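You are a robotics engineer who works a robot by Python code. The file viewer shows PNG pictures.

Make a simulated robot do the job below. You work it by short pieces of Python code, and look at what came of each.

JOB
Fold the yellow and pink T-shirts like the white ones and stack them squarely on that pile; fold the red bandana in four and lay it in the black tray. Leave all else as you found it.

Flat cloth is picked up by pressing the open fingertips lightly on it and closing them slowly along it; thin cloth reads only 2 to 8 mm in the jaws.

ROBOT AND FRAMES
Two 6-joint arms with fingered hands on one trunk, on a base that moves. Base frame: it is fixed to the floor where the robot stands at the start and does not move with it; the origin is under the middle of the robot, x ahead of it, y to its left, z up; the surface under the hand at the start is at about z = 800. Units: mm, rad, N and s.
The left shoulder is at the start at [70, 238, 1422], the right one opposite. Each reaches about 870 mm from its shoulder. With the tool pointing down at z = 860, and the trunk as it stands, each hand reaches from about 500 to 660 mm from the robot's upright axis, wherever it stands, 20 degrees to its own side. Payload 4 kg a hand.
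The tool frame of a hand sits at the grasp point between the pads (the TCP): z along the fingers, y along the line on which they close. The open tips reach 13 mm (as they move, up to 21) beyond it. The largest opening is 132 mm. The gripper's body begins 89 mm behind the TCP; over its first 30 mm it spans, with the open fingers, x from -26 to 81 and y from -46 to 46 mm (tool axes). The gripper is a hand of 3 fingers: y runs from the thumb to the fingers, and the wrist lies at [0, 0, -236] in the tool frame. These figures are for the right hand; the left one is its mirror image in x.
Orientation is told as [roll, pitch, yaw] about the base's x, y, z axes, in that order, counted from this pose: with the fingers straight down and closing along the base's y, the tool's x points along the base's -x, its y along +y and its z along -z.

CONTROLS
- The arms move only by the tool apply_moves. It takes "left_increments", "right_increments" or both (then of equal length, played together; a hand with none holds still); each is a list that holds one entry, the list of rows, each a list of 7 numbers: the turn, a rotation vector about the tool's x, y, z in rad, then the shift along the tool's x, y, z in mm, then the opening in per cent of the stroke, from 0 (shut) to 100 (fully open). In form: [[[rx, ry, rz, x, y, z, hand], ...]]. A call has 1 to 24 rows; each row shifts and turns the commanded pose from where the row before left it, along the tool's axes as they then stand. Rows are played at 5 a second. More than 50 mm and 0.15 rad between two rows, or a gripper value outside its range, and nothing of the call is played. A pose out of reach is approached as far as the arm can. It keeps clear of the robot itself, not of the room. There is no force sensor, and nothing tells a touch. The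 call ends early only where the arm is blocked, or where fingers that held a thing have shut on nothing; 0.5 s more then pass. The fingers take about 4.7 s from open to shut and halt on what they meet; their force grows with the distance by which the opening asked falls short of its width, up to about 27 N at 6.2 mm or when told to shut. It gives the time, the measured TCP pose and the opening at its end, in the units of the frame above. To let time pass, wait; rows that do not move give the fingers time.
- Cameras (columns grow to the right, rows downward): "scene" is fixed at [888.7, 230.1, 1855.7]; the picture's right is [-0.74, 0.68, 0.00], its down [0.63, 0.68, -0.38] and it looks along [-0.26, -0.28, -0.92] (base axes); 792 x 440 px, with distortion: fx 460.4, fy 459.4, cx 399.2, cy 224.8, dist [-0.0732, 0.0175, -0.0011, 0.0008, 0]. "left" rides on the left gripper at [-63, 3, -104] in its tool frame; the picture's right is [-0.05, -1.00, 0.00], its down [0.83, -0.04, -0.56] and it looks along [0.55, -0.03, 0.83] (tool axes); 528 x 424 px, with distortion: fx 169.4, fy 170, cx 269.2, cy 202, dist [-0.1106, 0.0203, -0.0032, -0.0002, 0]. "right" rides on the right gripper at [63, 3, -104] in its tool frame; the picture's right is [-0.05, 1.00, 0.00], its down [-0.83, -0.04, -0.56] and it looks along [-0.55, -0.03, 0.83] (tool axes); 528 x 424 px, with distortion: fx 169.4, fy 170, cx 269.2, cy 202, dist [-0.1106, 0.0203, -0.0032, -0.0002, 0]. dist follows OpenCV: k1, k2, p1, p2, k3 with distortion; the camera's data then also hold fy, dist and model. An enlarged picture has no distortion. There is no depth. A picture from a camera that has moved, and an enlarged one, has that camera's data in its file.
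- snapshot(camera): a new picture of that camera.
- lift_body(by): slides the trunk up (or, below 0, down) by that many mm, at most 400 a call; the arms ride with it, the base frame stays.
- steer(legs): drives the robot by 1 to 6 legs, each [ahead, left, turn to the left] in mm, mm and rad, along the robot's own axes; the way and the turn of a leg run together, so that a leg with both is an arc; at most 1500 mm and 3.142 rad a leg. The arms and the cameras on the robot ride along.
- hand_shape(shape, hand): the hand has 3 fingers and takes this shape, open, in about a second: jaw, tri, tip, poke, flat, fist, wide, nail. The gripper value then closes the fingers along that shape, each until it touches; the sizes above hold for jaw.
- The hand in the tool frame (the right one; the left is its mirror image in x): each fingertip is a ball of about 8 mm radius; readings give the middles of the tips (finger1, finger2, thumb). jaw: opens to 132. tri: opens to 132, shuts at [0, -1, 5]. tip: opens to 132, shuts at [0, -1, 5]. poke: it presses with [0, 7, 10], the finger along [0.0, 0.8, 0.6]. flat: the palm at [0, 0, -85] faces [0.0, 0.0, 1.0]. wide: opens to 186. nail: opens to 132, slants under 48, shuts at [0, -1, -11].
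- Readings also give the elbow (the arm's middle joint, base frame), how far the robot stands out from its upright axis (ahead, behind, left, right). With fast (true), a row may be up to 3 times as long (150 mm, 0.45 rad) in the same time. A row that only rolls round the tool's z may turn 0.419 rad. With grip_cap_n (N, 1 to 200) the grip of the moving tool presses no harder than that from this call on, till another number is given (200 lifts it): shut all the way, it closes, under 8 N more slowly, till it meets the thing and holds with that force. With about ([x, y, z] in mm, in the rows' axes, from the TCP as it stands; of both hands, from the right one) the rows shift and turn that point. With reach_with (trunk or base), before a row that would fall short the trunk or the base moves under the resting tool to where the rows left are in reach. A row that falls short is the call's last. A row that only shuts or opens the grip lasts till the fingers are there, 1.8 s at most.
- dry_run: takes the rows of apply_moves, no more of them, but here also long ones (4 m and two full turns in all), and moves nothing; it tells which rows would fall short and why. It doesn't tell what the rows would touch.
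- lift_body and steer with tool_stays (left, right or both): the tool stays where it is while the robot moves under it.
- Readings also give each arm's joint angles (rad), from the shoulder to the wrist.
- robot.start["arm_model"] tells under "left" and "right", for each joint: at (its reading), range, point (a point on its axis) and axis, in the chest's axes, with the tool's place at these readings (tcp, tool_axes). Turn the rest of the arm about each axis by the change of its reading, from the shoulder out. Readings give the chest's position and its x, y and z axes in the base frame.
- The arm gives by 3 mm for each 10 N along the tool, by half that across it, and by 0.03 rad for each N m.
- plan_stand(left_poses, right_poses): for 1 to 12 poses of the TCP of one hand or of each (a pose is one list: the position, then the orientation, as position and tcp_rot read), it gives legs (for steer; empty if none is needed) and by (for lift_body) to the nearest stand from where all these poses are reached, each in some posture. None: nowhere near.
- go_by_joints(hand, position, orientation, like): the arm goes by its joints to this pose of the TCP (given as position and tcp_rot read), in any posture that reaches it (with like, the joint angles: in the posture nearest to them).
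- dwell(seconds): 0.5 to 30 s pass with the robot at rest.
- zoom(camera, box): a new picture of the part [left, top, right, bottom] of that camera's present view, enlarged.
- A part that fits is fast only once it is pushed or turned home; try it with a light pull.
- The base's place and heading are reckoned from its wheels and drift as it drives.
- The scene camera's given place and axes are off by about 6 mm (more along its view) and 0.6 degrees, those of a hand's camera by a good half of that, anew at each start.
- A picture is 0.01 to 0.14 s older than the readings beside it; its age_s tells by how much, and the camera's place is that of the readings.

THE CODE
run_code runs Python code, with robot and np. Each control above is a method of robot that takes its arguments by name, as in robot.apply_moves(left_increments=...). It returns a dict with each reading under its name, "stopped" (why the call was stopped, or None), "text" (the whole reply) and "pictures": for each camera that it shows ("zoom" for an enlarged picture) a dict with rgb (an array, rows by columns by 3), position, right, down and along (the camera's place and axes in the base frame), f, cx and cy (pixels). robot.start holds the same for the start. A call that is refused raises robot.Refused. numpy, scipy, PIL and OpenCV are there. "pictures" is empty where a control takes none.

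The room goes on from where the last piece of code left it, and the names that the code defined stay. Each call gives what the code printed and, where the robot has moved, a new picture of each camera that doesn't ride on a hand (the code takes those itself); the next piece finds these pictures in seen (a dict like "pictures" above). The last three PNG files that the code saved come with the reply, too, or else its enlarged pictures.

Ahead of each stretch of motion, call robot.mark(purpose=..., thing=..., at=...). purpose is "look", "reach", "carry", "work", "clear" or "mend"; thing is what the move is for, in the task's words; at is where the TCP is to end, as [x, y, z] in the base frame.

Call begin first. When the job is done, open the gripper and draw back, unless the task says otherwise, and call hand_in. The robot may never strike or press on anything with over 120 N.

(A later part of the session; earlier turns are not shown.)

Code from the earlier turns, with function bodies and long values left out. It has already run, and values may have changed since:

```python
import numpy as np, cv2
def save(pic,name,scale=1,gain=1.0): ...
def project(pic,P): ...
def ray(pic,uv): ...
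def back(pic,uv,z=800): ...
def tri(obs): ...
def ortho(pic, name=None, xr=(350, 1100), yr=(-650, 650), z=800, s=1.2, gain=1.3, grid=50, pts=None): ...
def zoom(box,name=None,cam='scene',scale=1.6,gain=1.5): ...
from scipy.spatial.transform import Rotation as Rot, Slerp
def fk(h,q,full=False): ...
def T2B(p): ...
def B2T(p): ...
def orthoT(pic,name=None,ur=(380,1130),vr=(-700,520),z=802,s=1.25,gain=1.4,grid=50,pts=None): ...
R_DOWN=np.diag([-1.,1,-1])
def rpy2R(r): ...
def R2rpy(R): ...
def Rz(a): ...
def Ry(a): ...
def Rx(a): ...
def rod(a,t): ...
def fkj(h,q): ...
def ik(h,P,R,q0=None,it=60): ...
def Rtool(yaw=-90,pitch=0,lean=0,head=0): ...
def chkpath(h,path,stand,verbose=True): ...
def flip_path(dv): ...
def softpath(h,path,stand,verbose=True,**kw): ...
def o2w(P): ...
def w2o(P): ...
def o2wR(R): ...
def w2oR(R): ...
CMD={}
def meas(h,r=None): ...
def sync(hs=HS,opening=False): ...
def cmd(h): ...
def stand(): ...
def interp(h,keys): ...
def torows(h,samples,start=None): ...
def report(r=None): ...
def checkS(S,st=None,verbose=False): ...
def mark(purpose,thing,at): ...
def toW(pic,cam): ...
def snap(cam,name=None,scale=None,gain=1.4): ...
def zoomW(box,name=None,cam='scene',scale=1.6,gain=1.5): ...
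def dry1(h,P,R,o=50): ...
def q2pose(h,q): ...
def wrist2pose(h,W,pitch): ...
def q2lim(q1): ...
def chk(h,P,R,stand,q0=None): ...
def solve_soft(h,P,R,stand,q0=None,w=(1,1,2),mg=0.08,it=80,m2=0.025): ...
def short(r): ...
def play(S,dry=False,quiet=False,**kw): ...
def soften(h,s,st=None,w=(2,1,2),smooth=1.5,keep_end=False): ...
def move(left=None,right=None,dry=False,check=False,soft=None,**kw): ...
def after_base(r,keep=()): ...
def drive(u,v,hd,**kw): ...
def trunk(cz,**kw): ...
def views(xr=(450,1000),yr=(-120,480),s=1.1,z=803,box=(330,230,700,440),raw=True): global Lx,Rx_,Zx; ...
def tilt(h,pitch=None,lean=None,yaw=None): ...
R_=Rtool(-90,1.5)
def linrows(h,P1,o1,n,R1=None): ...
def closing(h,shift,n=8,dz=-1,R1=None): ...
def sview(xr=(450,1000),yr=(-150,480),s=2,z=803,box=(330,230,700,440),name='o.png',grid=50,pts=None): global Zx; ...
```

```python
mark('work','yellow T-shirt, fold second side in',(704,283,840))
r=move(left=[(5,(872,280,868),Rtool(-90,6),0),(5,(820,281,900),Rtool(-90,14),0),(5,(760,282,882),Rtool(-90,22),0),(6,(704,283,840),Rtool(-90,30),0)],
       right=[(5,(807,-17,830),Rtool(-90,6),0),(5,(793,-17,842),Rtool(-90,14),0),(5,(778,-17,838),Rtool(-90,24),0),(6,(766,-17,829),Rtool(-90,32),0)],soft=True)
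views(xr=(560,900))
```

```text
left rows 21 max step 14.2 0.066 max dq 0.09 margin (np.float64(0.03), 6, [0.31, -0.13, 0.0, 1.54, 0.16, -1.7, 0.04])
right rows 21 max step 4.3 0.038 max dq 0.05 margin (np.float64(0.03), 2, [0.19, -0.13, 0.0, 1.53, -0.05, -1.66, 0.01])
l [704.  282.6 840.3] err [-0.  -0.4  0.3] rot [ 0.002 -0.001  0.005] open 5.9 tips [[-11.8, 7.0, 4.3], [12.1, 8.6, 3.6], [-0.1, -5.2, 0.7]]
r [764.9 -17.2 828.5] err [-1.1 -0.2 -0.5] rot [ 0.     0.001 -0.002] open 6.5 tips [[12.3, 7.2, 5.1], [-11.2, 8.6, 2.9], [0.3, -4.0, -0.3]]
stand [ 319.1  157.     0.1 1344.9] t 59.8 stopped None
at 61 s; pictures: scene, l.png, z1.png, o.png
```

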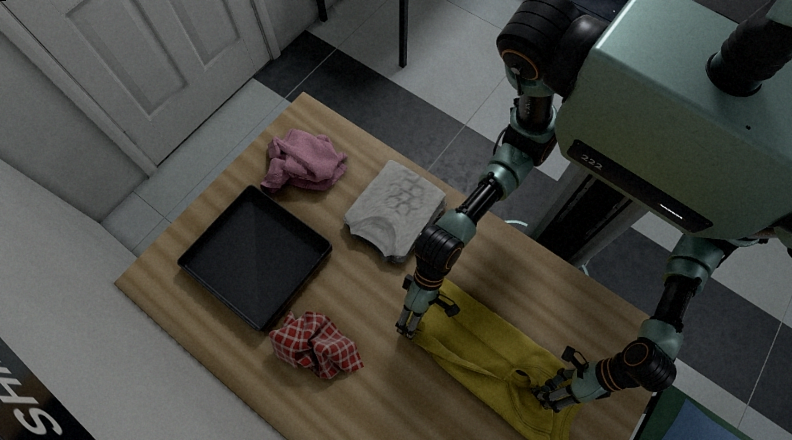

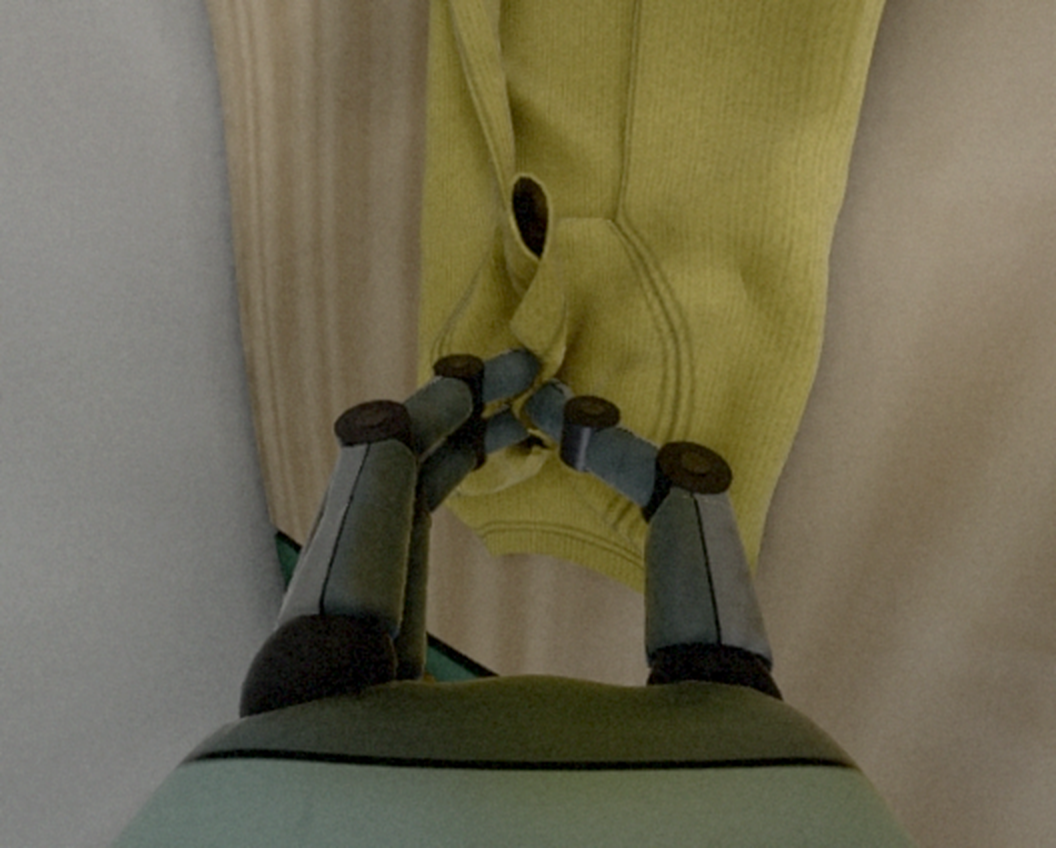

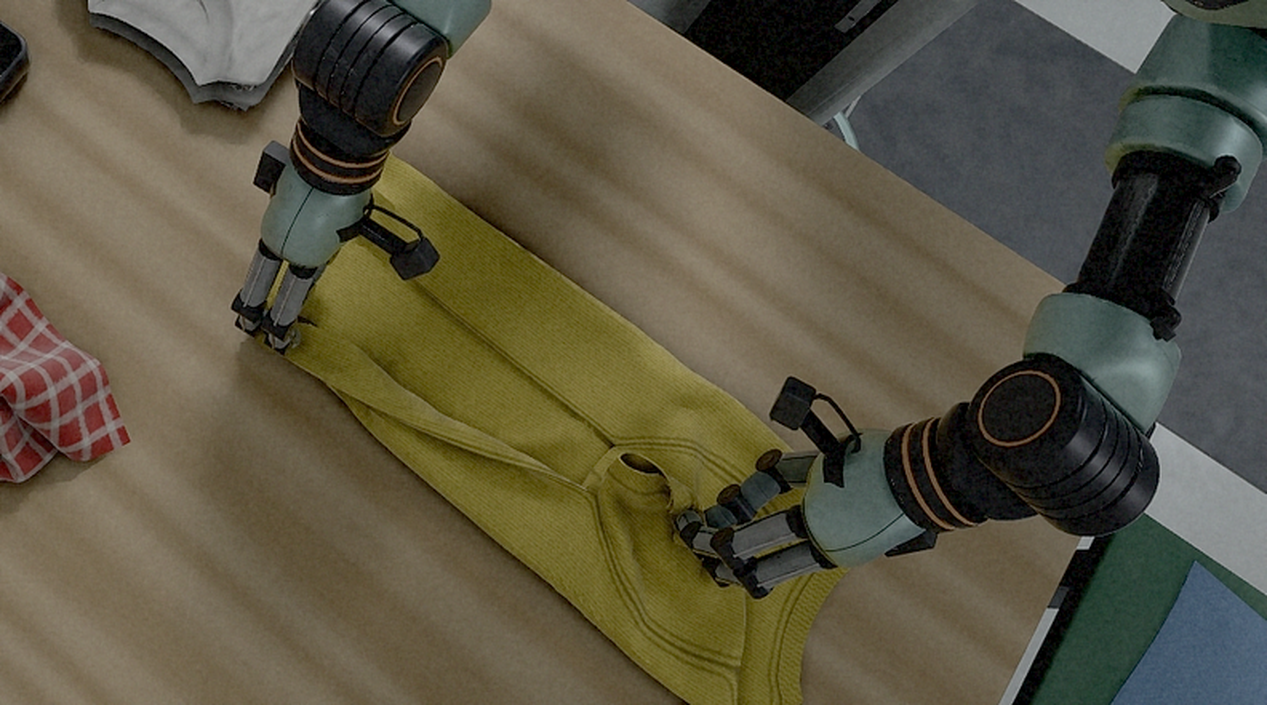

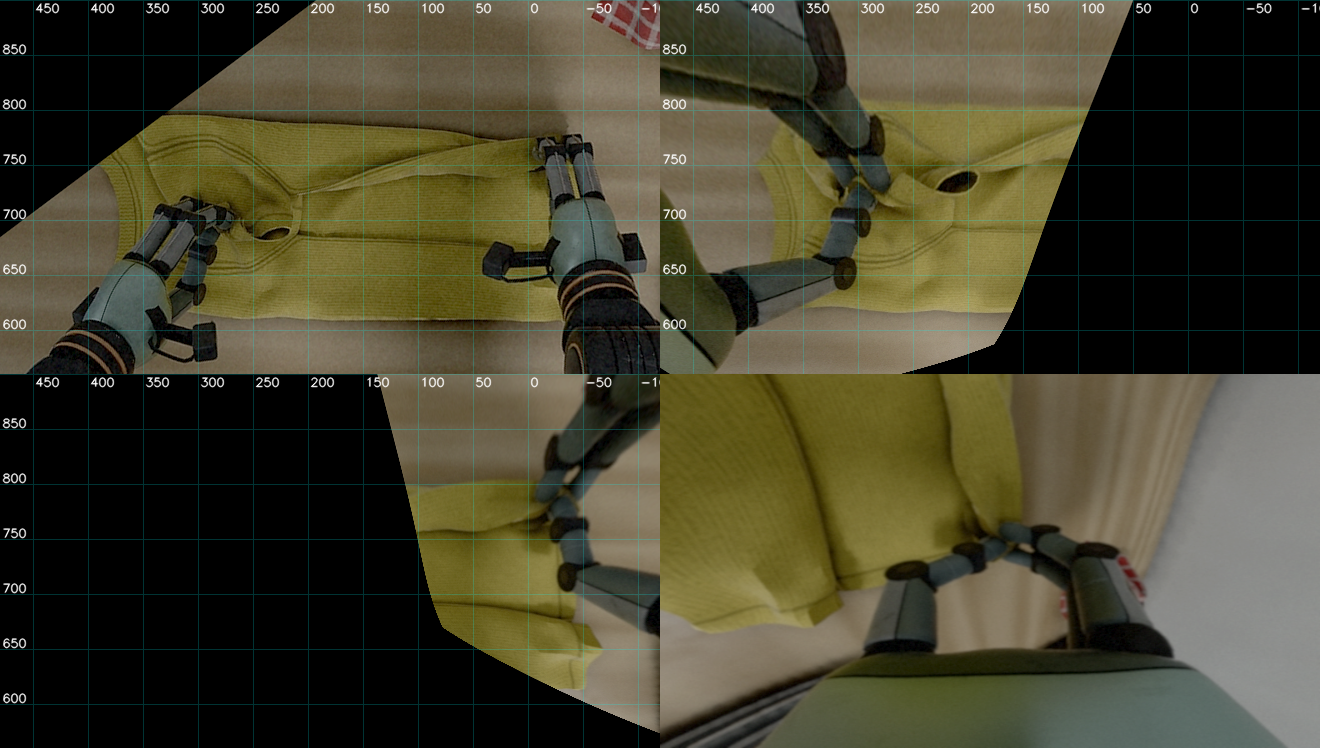

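```python
mark('clear','yellow T-shirt, let go of second side',(680,283,920))
r=move(left=[(3,(694,284,834),Rtool(-90,35),0),(6,(686,284,840),Rtool(-90,35),24),(7,(700,284,925),Rtool(-90,15),30)],
       right=[(3,(764,-17,825),Rtool(-90,38),0),(6,(756,-17,832),Rtool(-90,38),24),(7,(745,-25,915),Rtool(-90,15),30)],soft=True)
views(xr=(560,900))
```

```text
left rows 16 max step 17.0 0.091 max dq 0.16 margin (np.float64(-0.04), 2, [-0.54, -0.2, 0.0, 2.08, 0.27, -0.99, -0.34])
right rows 16 max step 16.5 0.082 max dq 0.17 margin (np.float64(0.01), 2, [-0.36, -0.15, 0.0, 1.94, 0.05, -0.93, -0.16])
l [707.2 287.1 927. ] err [7.2 3.1 2. ] rot [-0.041  0.033 -0.022] open 38.3 tips [[-11.5, 27.4, 5.4], [12.6, 27.9, 4.8], [0.1, -28.2, 3.6]]
r [744.3 -25.2 914.4] err [-0.7 -0.2 -0.6] rot [-0.    -0.001 -0.   ] open 38.9 tips [[12.0, 28.3, 4.6], [-12.0, 28.3, 4.8], [0.3, -27.7, 3.7]]
stand [ 319.1  157.     0.1 1344.9] t 64.7 stopped None
at 65 s; pictures: scene, l.png, z1.png, o.png
```

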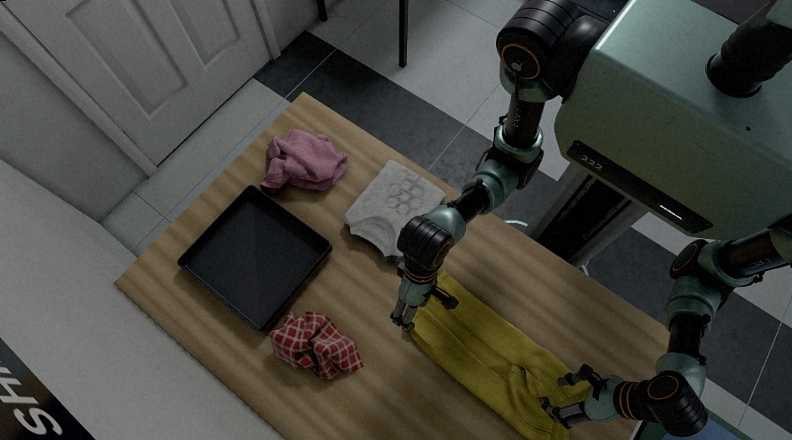

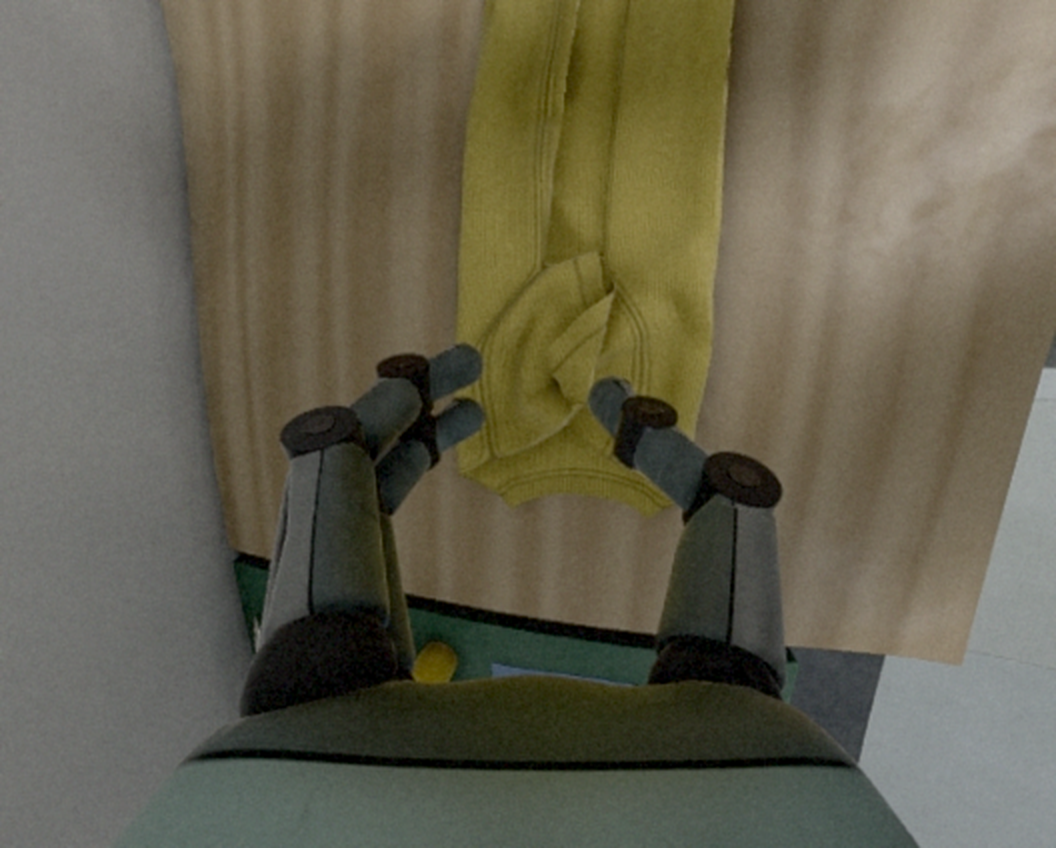

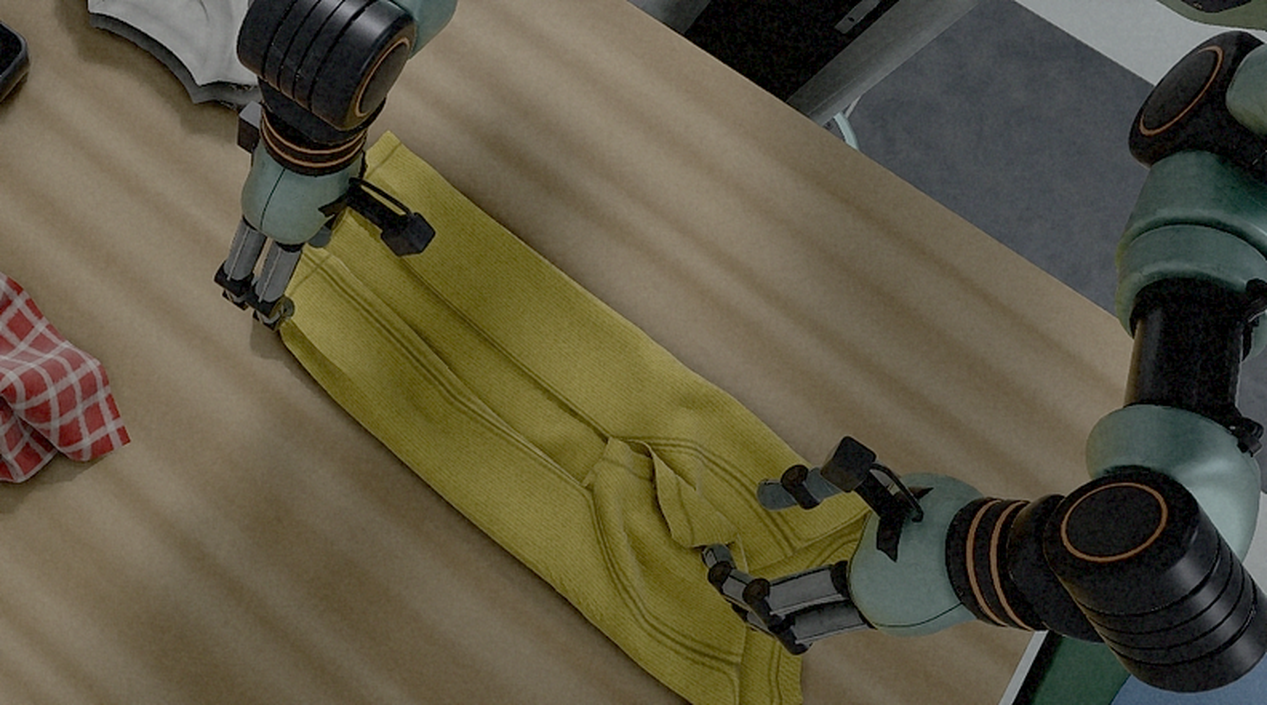

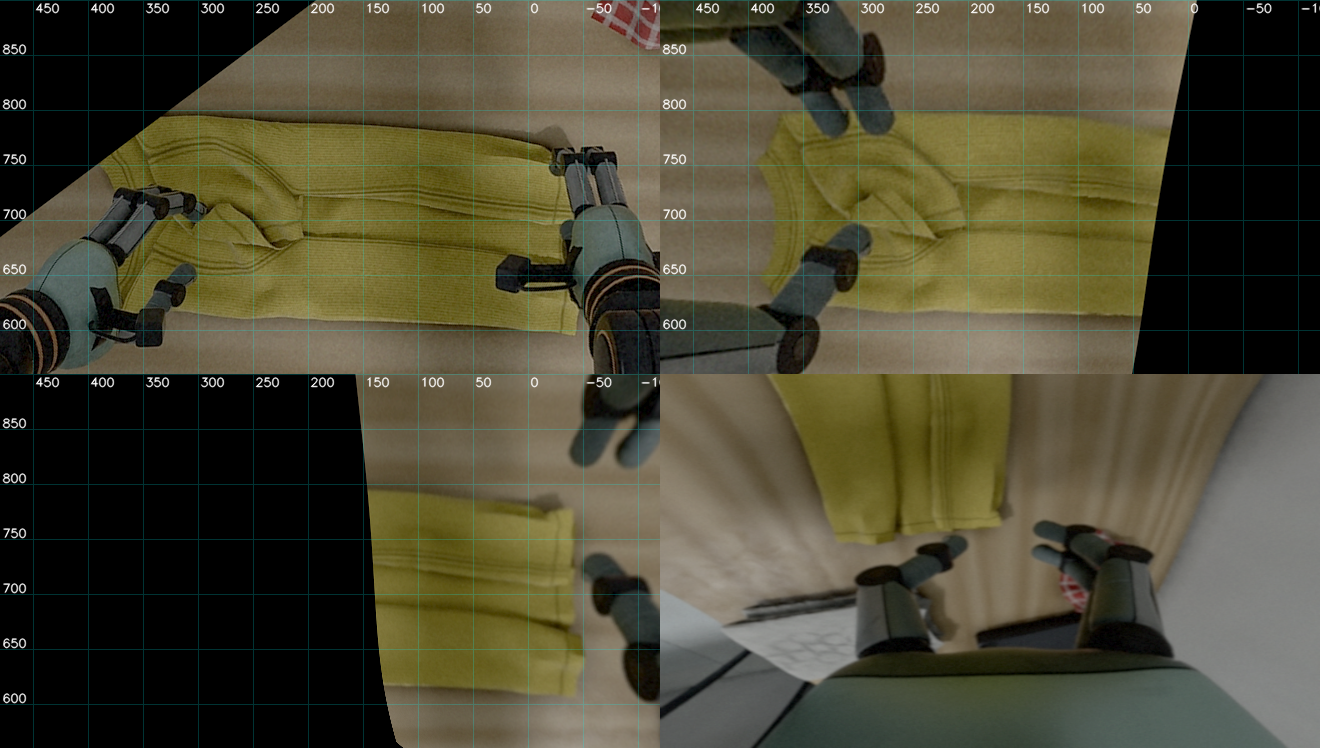

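```python
sync()
def tipsT(h,o):  # tip centres in the tool frame for opening o (mm)
    y=o/2+8.2; return np.array([[12,y,5.1],[-12,y,5.1],[0,-y-0.5,3.6]])
def pinchR(axis_deg,lean,o,dh,h='left'):
    """closing axis (thumb->fingers) along axis_deg in the table; lean (deg) about it, >0: tips point to the left of that axis;
    pitched so that lowest finger - thumb = dh in height"""
    from scipy.optimize import brentq
    def mk(p): return Rz(np.radians(axis_deg))@Ry(-np.radians(p))@Rx(np.radians(lean))@Rz(-np.pi/2)@R_DOWN
    def f(p):
        z=(tipsT(h,o)@mk(p).T)[:,2]; return min(z[0],z[1])-z[2]-dh
    p=brentq(f,-60,60); return mk(p),p
def tcpz(R,o,zf,h='left'):  # TCP height for the thumb's underside at zf
    return zf+8-(tipsT(h,o)@R.T)[2,2]
def minlean(h,P,stand_,dh=0,o=32,axis=0,lift=110):
    sg=-1 if h=='left' else 1
    for lean in range(0,62,2):
        R,p=pinchR(axis,sg*lean,o,dh); ok=True
        for dz in (0,):
            q,e,mg=chk(h,np.array(P)+[0,0,dz],R,stand_)
            ok&=(e<1 and mg[1]>0.015 and min(mg[[0,4,5,6]])>0.06 and q[3]>0.35)
        if ok: return lean
    return 99
for hd in (0,15,30,45):
    best=[]
    for d in (500,540,580):
        for off in (-20,10,40):
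            for cz in (1200,1280):
                c=np.array([690,-22,0])-Rz(np.radians(hd))@np.array([d,off,0]); st=(c[0],c[1],hd,cz)
                a=minlean('left',(632,-22,815),st); b=minlean('right',(750,-22,815),st) if a<60 else 99
                best.append((max(a,b),a,b,d,off,cz,np.round(c[:2]).tolist()))
    print(hd,sorted(best)[:3])
```

```text
0 [(38, 38, 36, 580, 40, 1280, [110.0, -62.0]), (42, 40, 42, 580, 40, 1200, [110.0, -62.0]), (46, 46, 28, 580, 10, 1280, [110.0, -32.0])]
15 [(42, 38, 42, 580, 10, 1280, [132.0, -182.0]), (46, 40, 46, 580, 10, 1200, [132.0, -182.0]), (46, 46, 30, 580, -20, 1280, [125.0, -153.0])]
30 [(44, 36, 44, 580, -20, 1280, [178.0, -295.0]), (48, 40, 48, 580, -20, 1200, [178.0, -295.0]), (48, 44, 48, 540, -20, 1280, [212.0, -275.0])]
45 [(56, 30, 56, 580, -20, 1280, [266.0, -418.0]), (60, 36, 60, 540, -20, 1280, [294.0, -390.0]), (99, 18, 99, 580, 40, 1280, [308.0, -460.0])]
at 65 s; pictures: none, as the robot has not moved
```

```python
for hd in (0,20,35,50):
    best=[]
    for d in (540,570,600):
        for off in (0,20,40):
            for cz in (1230,1290):
                c=np.array([690,-22,0])-Rz(np.radians(hd))@np.array([d,off,0]); st=(c[0],c[1],hd,cz)
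                a=minlean('left',(632,-22,815),st,axis=hd); b=minlean('right',(750,-22,815),st,axis=hd) if a<60 else 99
                best.append((max(a,b),a,b,d,off,cz,np.round(c[:2]).tolist()))
    print(hd,sorted(best)[:3])
z=zoomW([190,60,330,200],'z1.png',cam='right')
```

```text
0 [(38, 38, 30, 600, 40, 1230, [90.0, -62.0]), (38, 38, 38, 570, 40, 1290, [120.0, -62.0]), (44, 40, 44, 570, 40, 1230, [120.0, -62.0])]
20 [(32, 32, 28, 600, 40, 1290, [140.0, -265.0]), (34, 34, 28, 600, 40, 1230, [140.0, -265.0]), (36, 32, 36, 570, 40, 1290, [168.0, -255.0])]
35 [(28, 28, 18, 600, 40, 1290, [221.0, -399.0]), (28, 28, 28, 600, 40, 1230, [221.0, -399.0]), (32, 32, 14, 600, 20, 1290, [210.0, -383.0])]
50 [(22, 22, 22, 600, 40, 1290, [335.0, -507.0]), (28, 24, 28, 600, 40, 1230, [335.0, -507.0]), (28, 28, 16, 600, 20, 1290, [320.0, -494.0])]
at 65 s; pictures: z1.png
```

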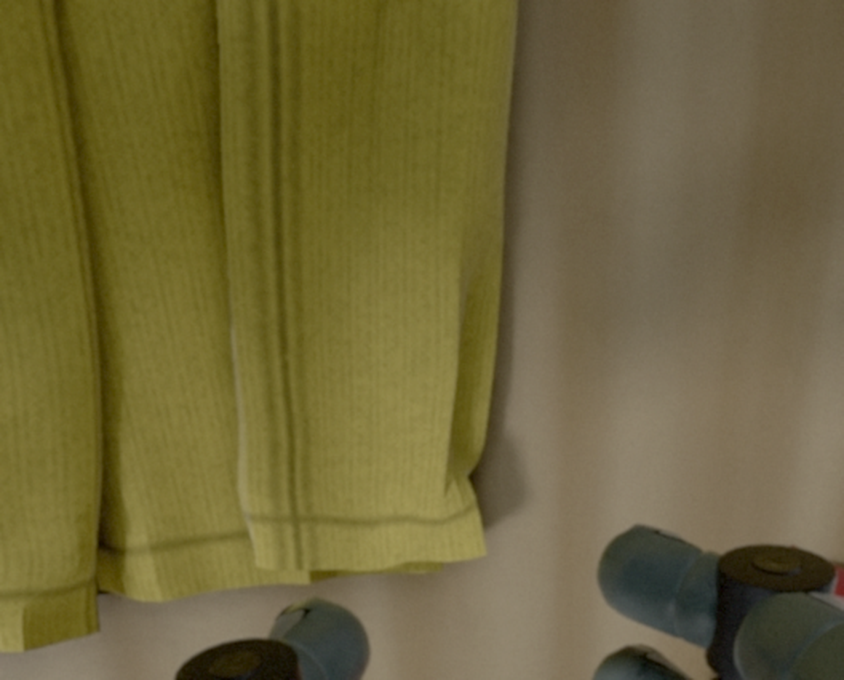

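```python
def rebase(P,R,sa,sb):
    """pose held at stand sa -> same arm pose at stand sb"""
    D=Rz(np.radians(sb[2]-sa[2])); return D@(np.array(P,float)-[sa[0],sa[1],sa[3]])+[sb[0],sb[1],sb[3]],D@R
hd=30; c=np.array([692,-20,0])-Rz(np.radians(hd))@np.array([598,38,0]); STN=(c[0],c[1],hd,1285); print(STN)
print(minlean('left',(634,-20,815),STN,axis=25),minlean('right',(752,-16,815),STN,axis=25))
RLp,pl_=pinchR(25,-32,32,0); RRp,pr_=pinchR(25,24,32,0); print(pl_,pr_)
s0=stand()
a=rebase((634,-20,885),RLp,STN,s0); b=rebase((752,-16,885),RRp,STN,s0); print(a[0],b[0])
mark('reach','yellow T-shirt, hem corners',(634,-20,885))
r=move(left=[(14,*a,25)],right=[(14,*b,25)],soft=True)
r=drive(*STN[:3])
r=trunk(STN[3])
views(xr=(560,900),yr=(-180,420))
```

```text
(np.float64(193.11680853690564), np.float64(-351.90896534380863), 30, 1285)
28 26
8.869768221104035 7.284925145220552
[866.79364829 224.50033948 944.9       ] [971.04012973 169.06865984 944.9       ]
left rows 14 max step 16.3 0.016 max dq 0.06 margin (np.float64(0.05), 12, [0.38, -0.12, 0.0, 1.54, 0.47, -1.78, 0.04])
right rows 14 max step 28.3 0.061 max dq 0.13 margin (np.float64(0.02), 7, [0.39, -0.14, 0.0, 1.5, 0.39, -1.68, 0.12])
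l [866.9 225.  944.8] err [ 0.1  0.5 -0.1] rot [ 0.     0.002 -0.002] open 32.9 tips [[-12.4, 25.5, 5.5], [12.2, 24.8, 4.1], [0.4, -24.5, 4.1]]
r [971.6 169.3 943.5] err [ 0.6  0.2 -1.4] rot [-0.003  0.003  0.001] open 33.2 tips [[11.9, 23.8, 4.8], [-12.8, 23.8, 4.9], [-0.3, -24.8, 3.8]]
stand [ 319.1  157.     0.1 1344.9] t 68.2 stopped None
l [640.9 -28.  943.9] err [0. 0. 0.] rot [0. 0. 0.] open 32.7 tips [[-12.4, 25.5, 5.5], [12.2, 24.8, 4.1], [0.4, -24.5, 4.1]]
r [759.5 -25.1 942.7] err [0. 0. 0.] rot [0. 0. 0.] open 33.2 tips [[11.9, 23.8, 4.8], [-12.8, 23.8, 4.9], [-0.3, -24.8, 3.8]]
stand [ 195.5 -355.9   29.7 1344.9] t 71.4 stopped None
l [640.4 -30.  885.4] err [0. 0. 0.] rot [0. 0. 0.] open 32.7 tips [[-12.4, 25.5, 5.5], [12.2, 24.8, 4.1], [0.4, -24.5, 4.1]]
r [758.9 -27.1 884.5] err [0. 0. 0.] rot [0. 0. 0.] open 33.2 tips [[11.9, 23.8, 4.8], [-12.8, 23.8, 4.9], [-0.3, -24.8, 3.8]]
stand [ 195.4 -356.2   29.7 1284.8] t 72.7 stopped None
at 73 s; pictures: scene, l.png, z1.png, o.png
```

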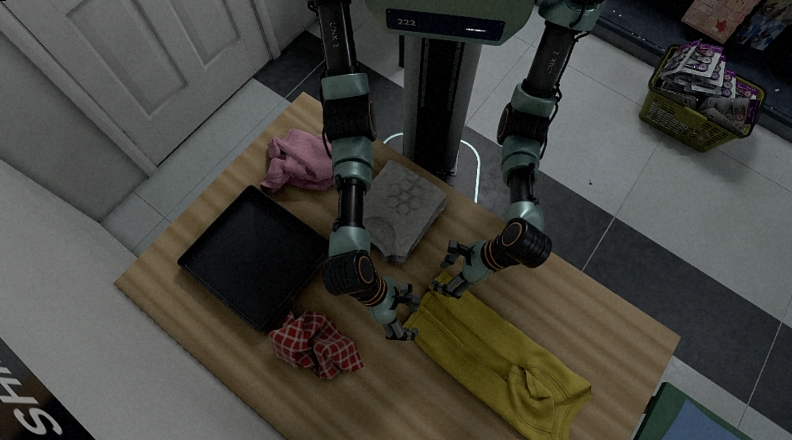

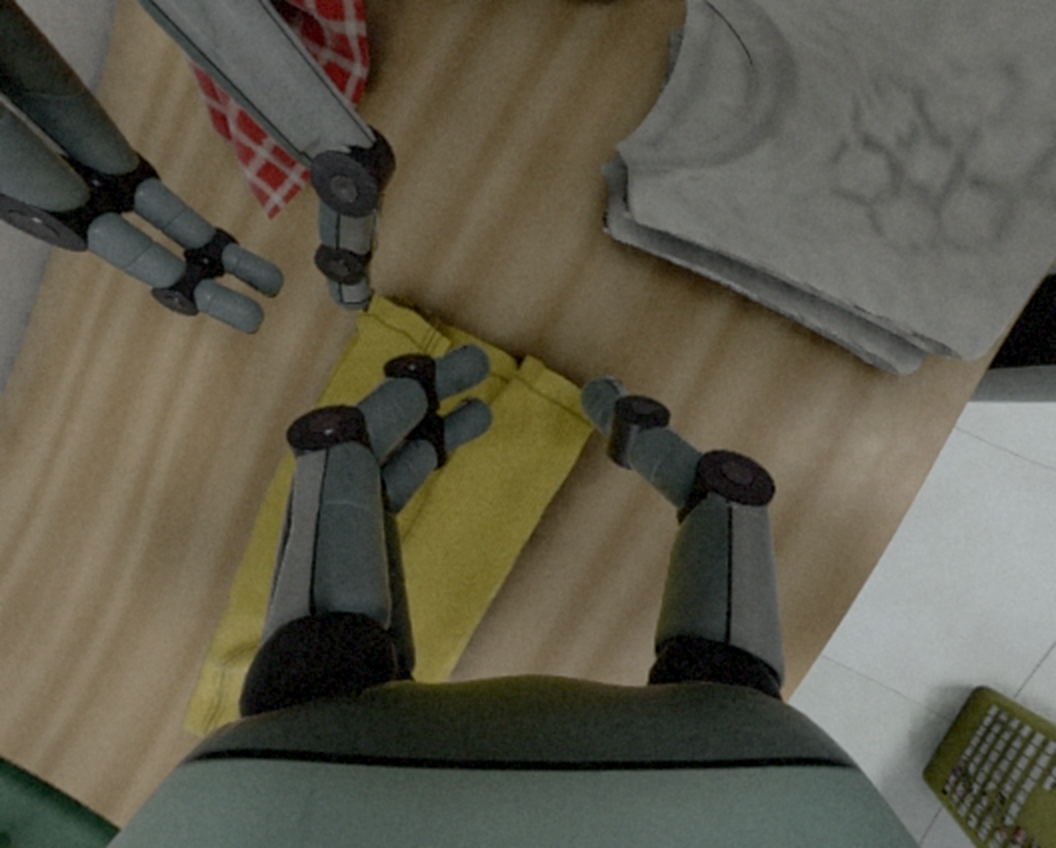

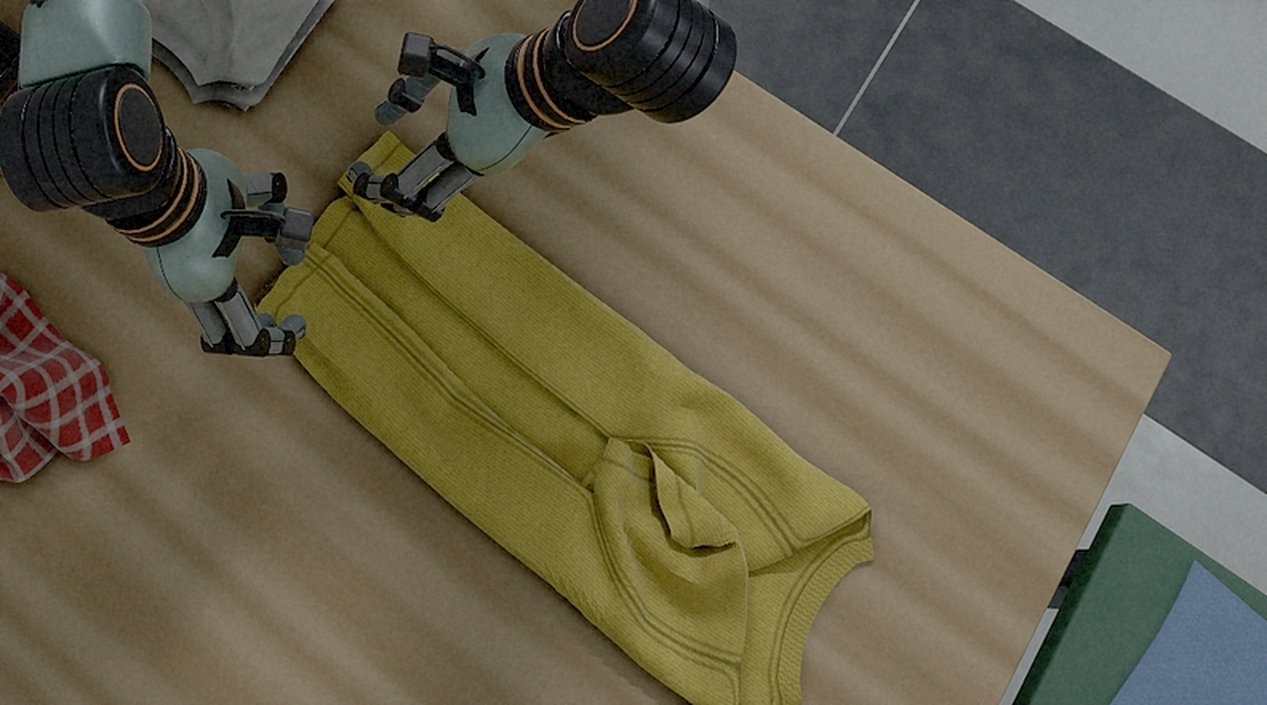

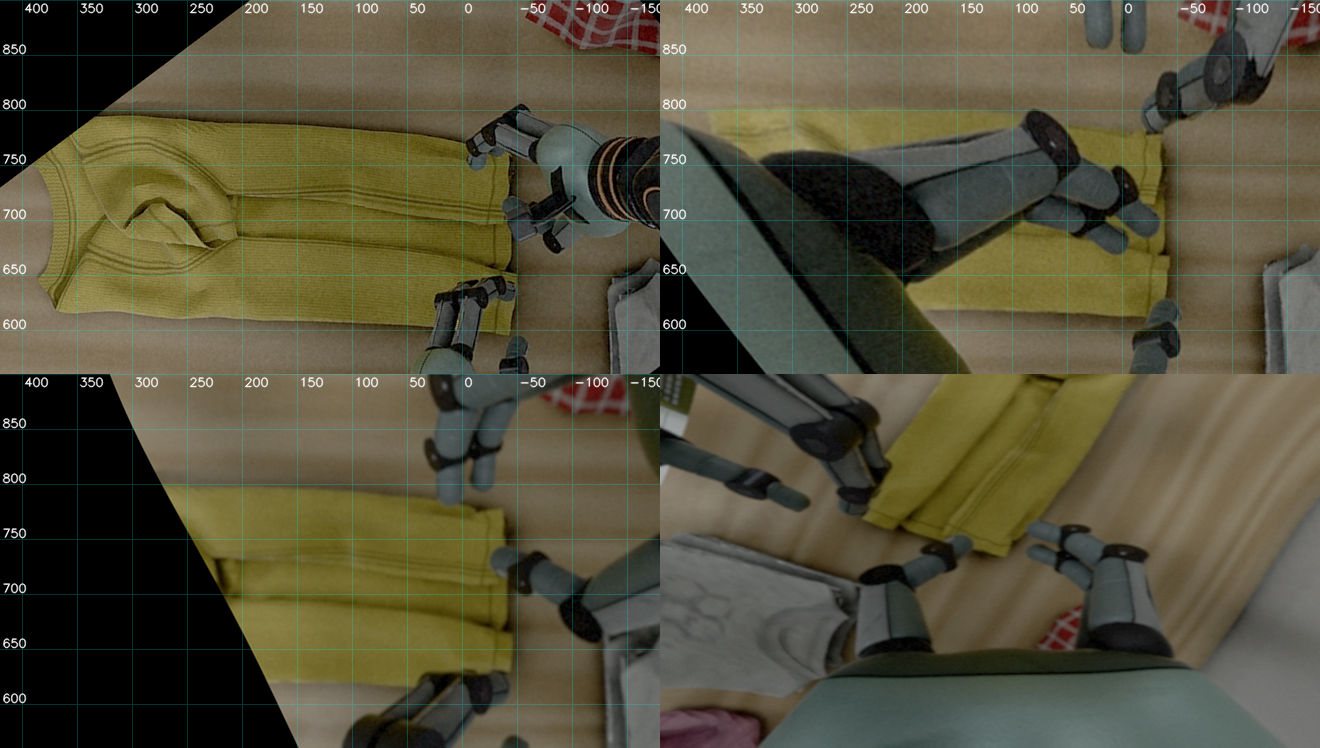

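```python
RRp,pr_=pinchR(25,27,32,0)
zl_=tcpz(RLp,32,802.5); zr_=tcpz(RRp,32,802.5); print(zl_,zr_)
r=move(left=[(7,(638,-18,zl_),RLp,25),(1,None,None,25)],right=[(7,(748,-16,zr_),RRp,25),(1,None,None,25)])
ax=np.array([np.cos(np.radians(25)),np.sin(np.radians(25))])
RL2,_=pinchR(25,-32,14,0); RR2,_=pinchR(25,27,14,0)
mark('work','yellow T-shirt, pinch hem corners',(645,-15,zl_))
S=dict(left=closing('left',8*ax,dz=-0.5,R1=RL2),right=closing('right',-8*ax,dz=-0.5,R1=RR2)); checkS(S)
r=play(S)
z=zoomW([170,110,370,250],'z1.png',cam='left');z=zoomW([170,110,370,250],'z2.png',cam='right');z=zoomW([380,255,480,355],'z3.png',gain=1.8)
```

```text
817.3249338583898 817.0715604264702
left rows 8 max step 13.8 0.003 max dq 0.04 margin (np.float64(0.05), 0, [0.4, -0.12, 0.0, 1.49, 0.46, -1.76, 0.02])
right rows 8 max step 13.8 0.015 max dq 0.05 margin (np.float64(0.0), 4, [0.78, -0.26, 0.0, 0.7, 0.26, -1.27, 0.16])
l [638.1 -18.6 818.8] err [ 0.1 -0.6  1.5] rot [-0.004  0.    -0.005] open 33.2 tips [[-12.4, 25.5, 5.5], [12.2, 24.8, 4.1], [0.4, -24.5, 4.1]]
r [749.  -16.4 819.8] err [ 1.  -0.4  2.7] rot [-0.001  0.004  0.003] open 33.8 tips [[11.9, 23.8, 4.8], [-12.8, 23.8, 4.9], [-0.3, -24.8, 3.8]]
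stand [ 195.4 -356.2   29.7 1284.9] t 74.8 stopped None
left rows 10 max step 1.0 0.011 max dq 0.01 margin (np.float64(0.08), 9, [0.35, -0.08, 0.0, 1.37, 0.49, -1.52, -0.11])
right rows 10 max step 1.0 0.01 max dq 0.03 margin (np.float64(-0.06), 9, [0.65, -0.29, 0.0, 0.87, 0.19, -1.24, 0.14])
l [645.  -14.9 818.4] err [-0.3 -0.3  1.6] rot [-0.    -0.001  0.002] open 7.6 tips [[-12.0, 7.3, 3.6], [11.9, 7.7, 3.6], [0.1, -5.2, 0.3]]
r [745.6 -17.7 817.8] err [4.9 1.7 1.2] rot [-0.015  0.043  0.005] open 6.8 tips [[12.0, 7.3, 2.8], [-12.1, 9.1, 3.8], [-0.2, -2.9, 0.8]]
stand [ 195.4 -356.2   29.7 1284.9] t 76.9 stopped None
at 78 s; pictures: scene, z1.png, z2.png, z3.png
```

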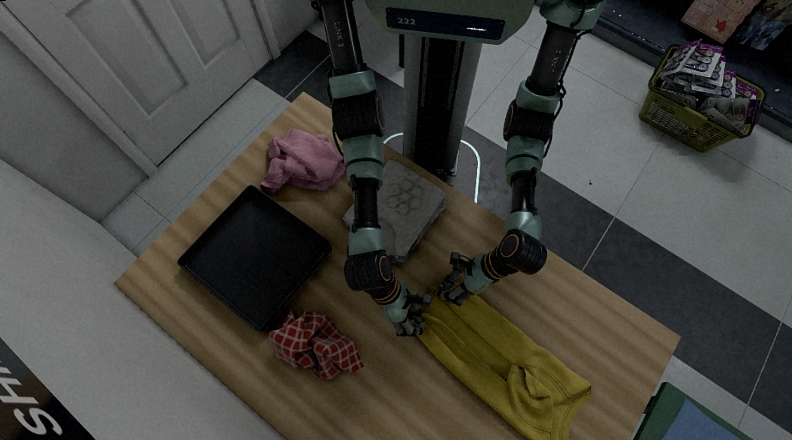

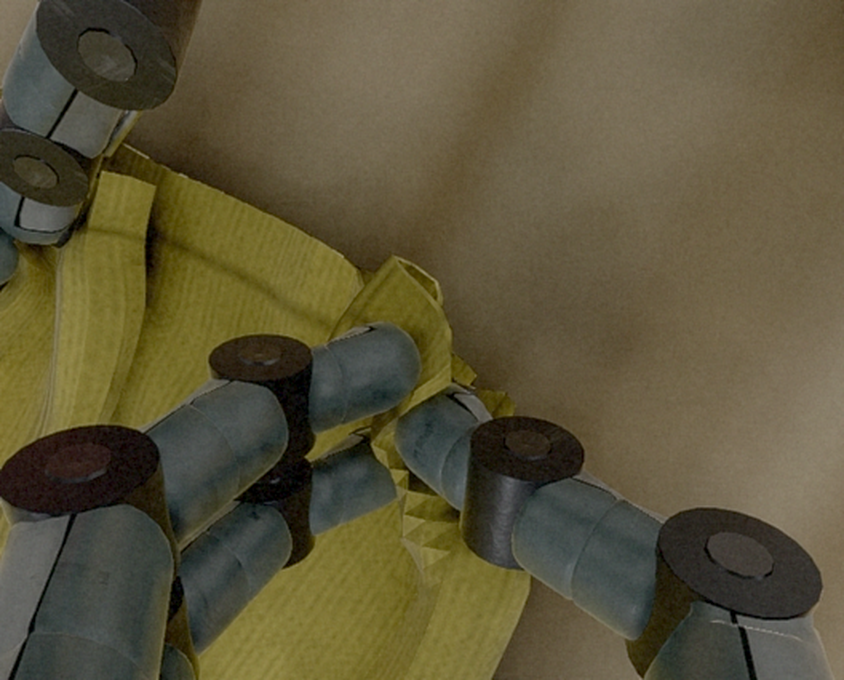

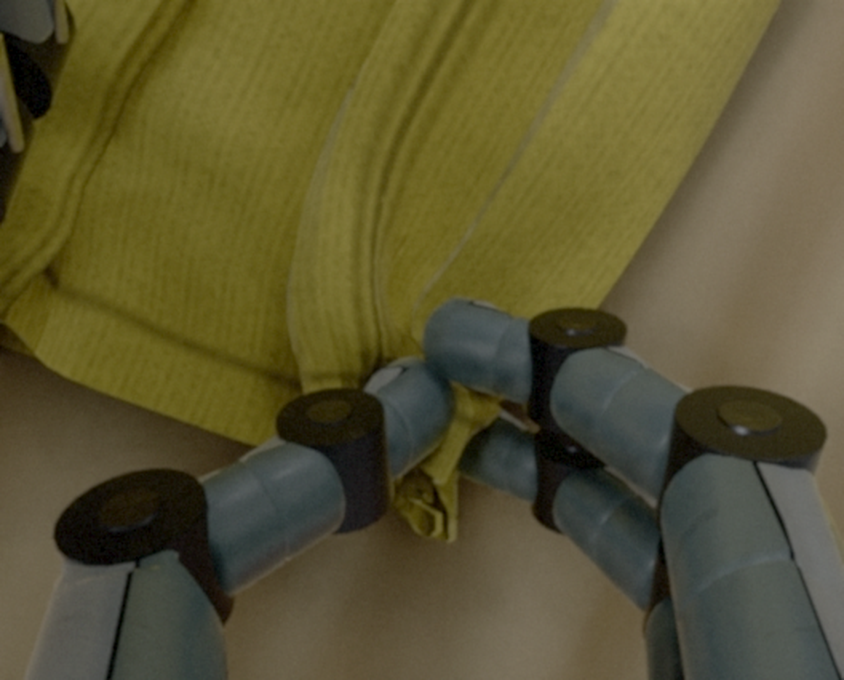

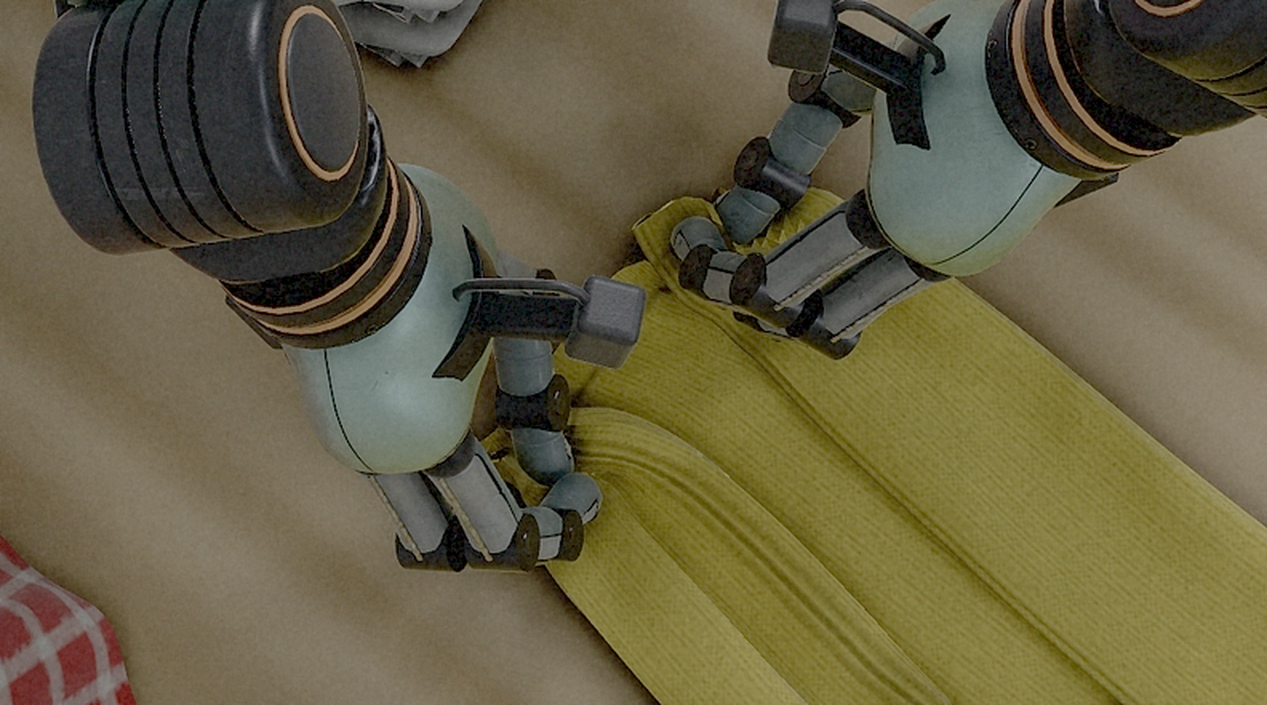

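```python
sync(['right']); CMD['right'][0][2]-=1
mark('work','yellow T-shirt, fold hem to collar',(640,340,830))
RLu=Rz(np.radians(20))@Ry(-np.radians(18))@Rx(np.radians(-32))@Rz(-np.pi/2)@R_DOWN
RRu=Rz(np.radians(20))@Ry(-np.radians(5))@Rx(np.radians(32))@Rz(-np.pi/2)@R_DOWN
r=move(left=[(12,(641,-5,905),RLu,0)],right=[(12,(750,-12,905),RRu,0)],soft=True)
views(xr=(560,900),yr=(-180,420))
```

```text
left rows 12 max step 9.8 0.012 max dq 0.02 margin (np.float64(0.08), 1, [0.35, -0.08, 0.0, 1.4, 0.5, -1.55, -0.1])
right rows 12 max step 9.7 0.071 max dq 0.04 margin (np.float64(0.01), 0, [0.75, -0.25, 0.0, 0.71, 0.34, -1.24, 0.1])
l [641.6  -5.  904.9] err [ 0.6 -0.  -0.1] rot [0.004 0.001 0.   ] open 6.8 tips [[-12.0, 7.3, 3.6], [11.6, 8.1, 3.8], [-0.1, -4.6, 1.3]]
r [749.6 -11.7 904.1] err [-0.4  0.3 -0.9] rot [-0.002 -0.007 -0.001] open 5.7 tips [[12.3, 6.4, 3.6], [-12.1, 9.1, 3.8], [0.5, -4.0, -0.6]]
stand [ 195.4 -356.2   29.7 1284.8] t 81.0 stopped None
at 81 s; pictures: scene, l.png, z1.png, o.png
```

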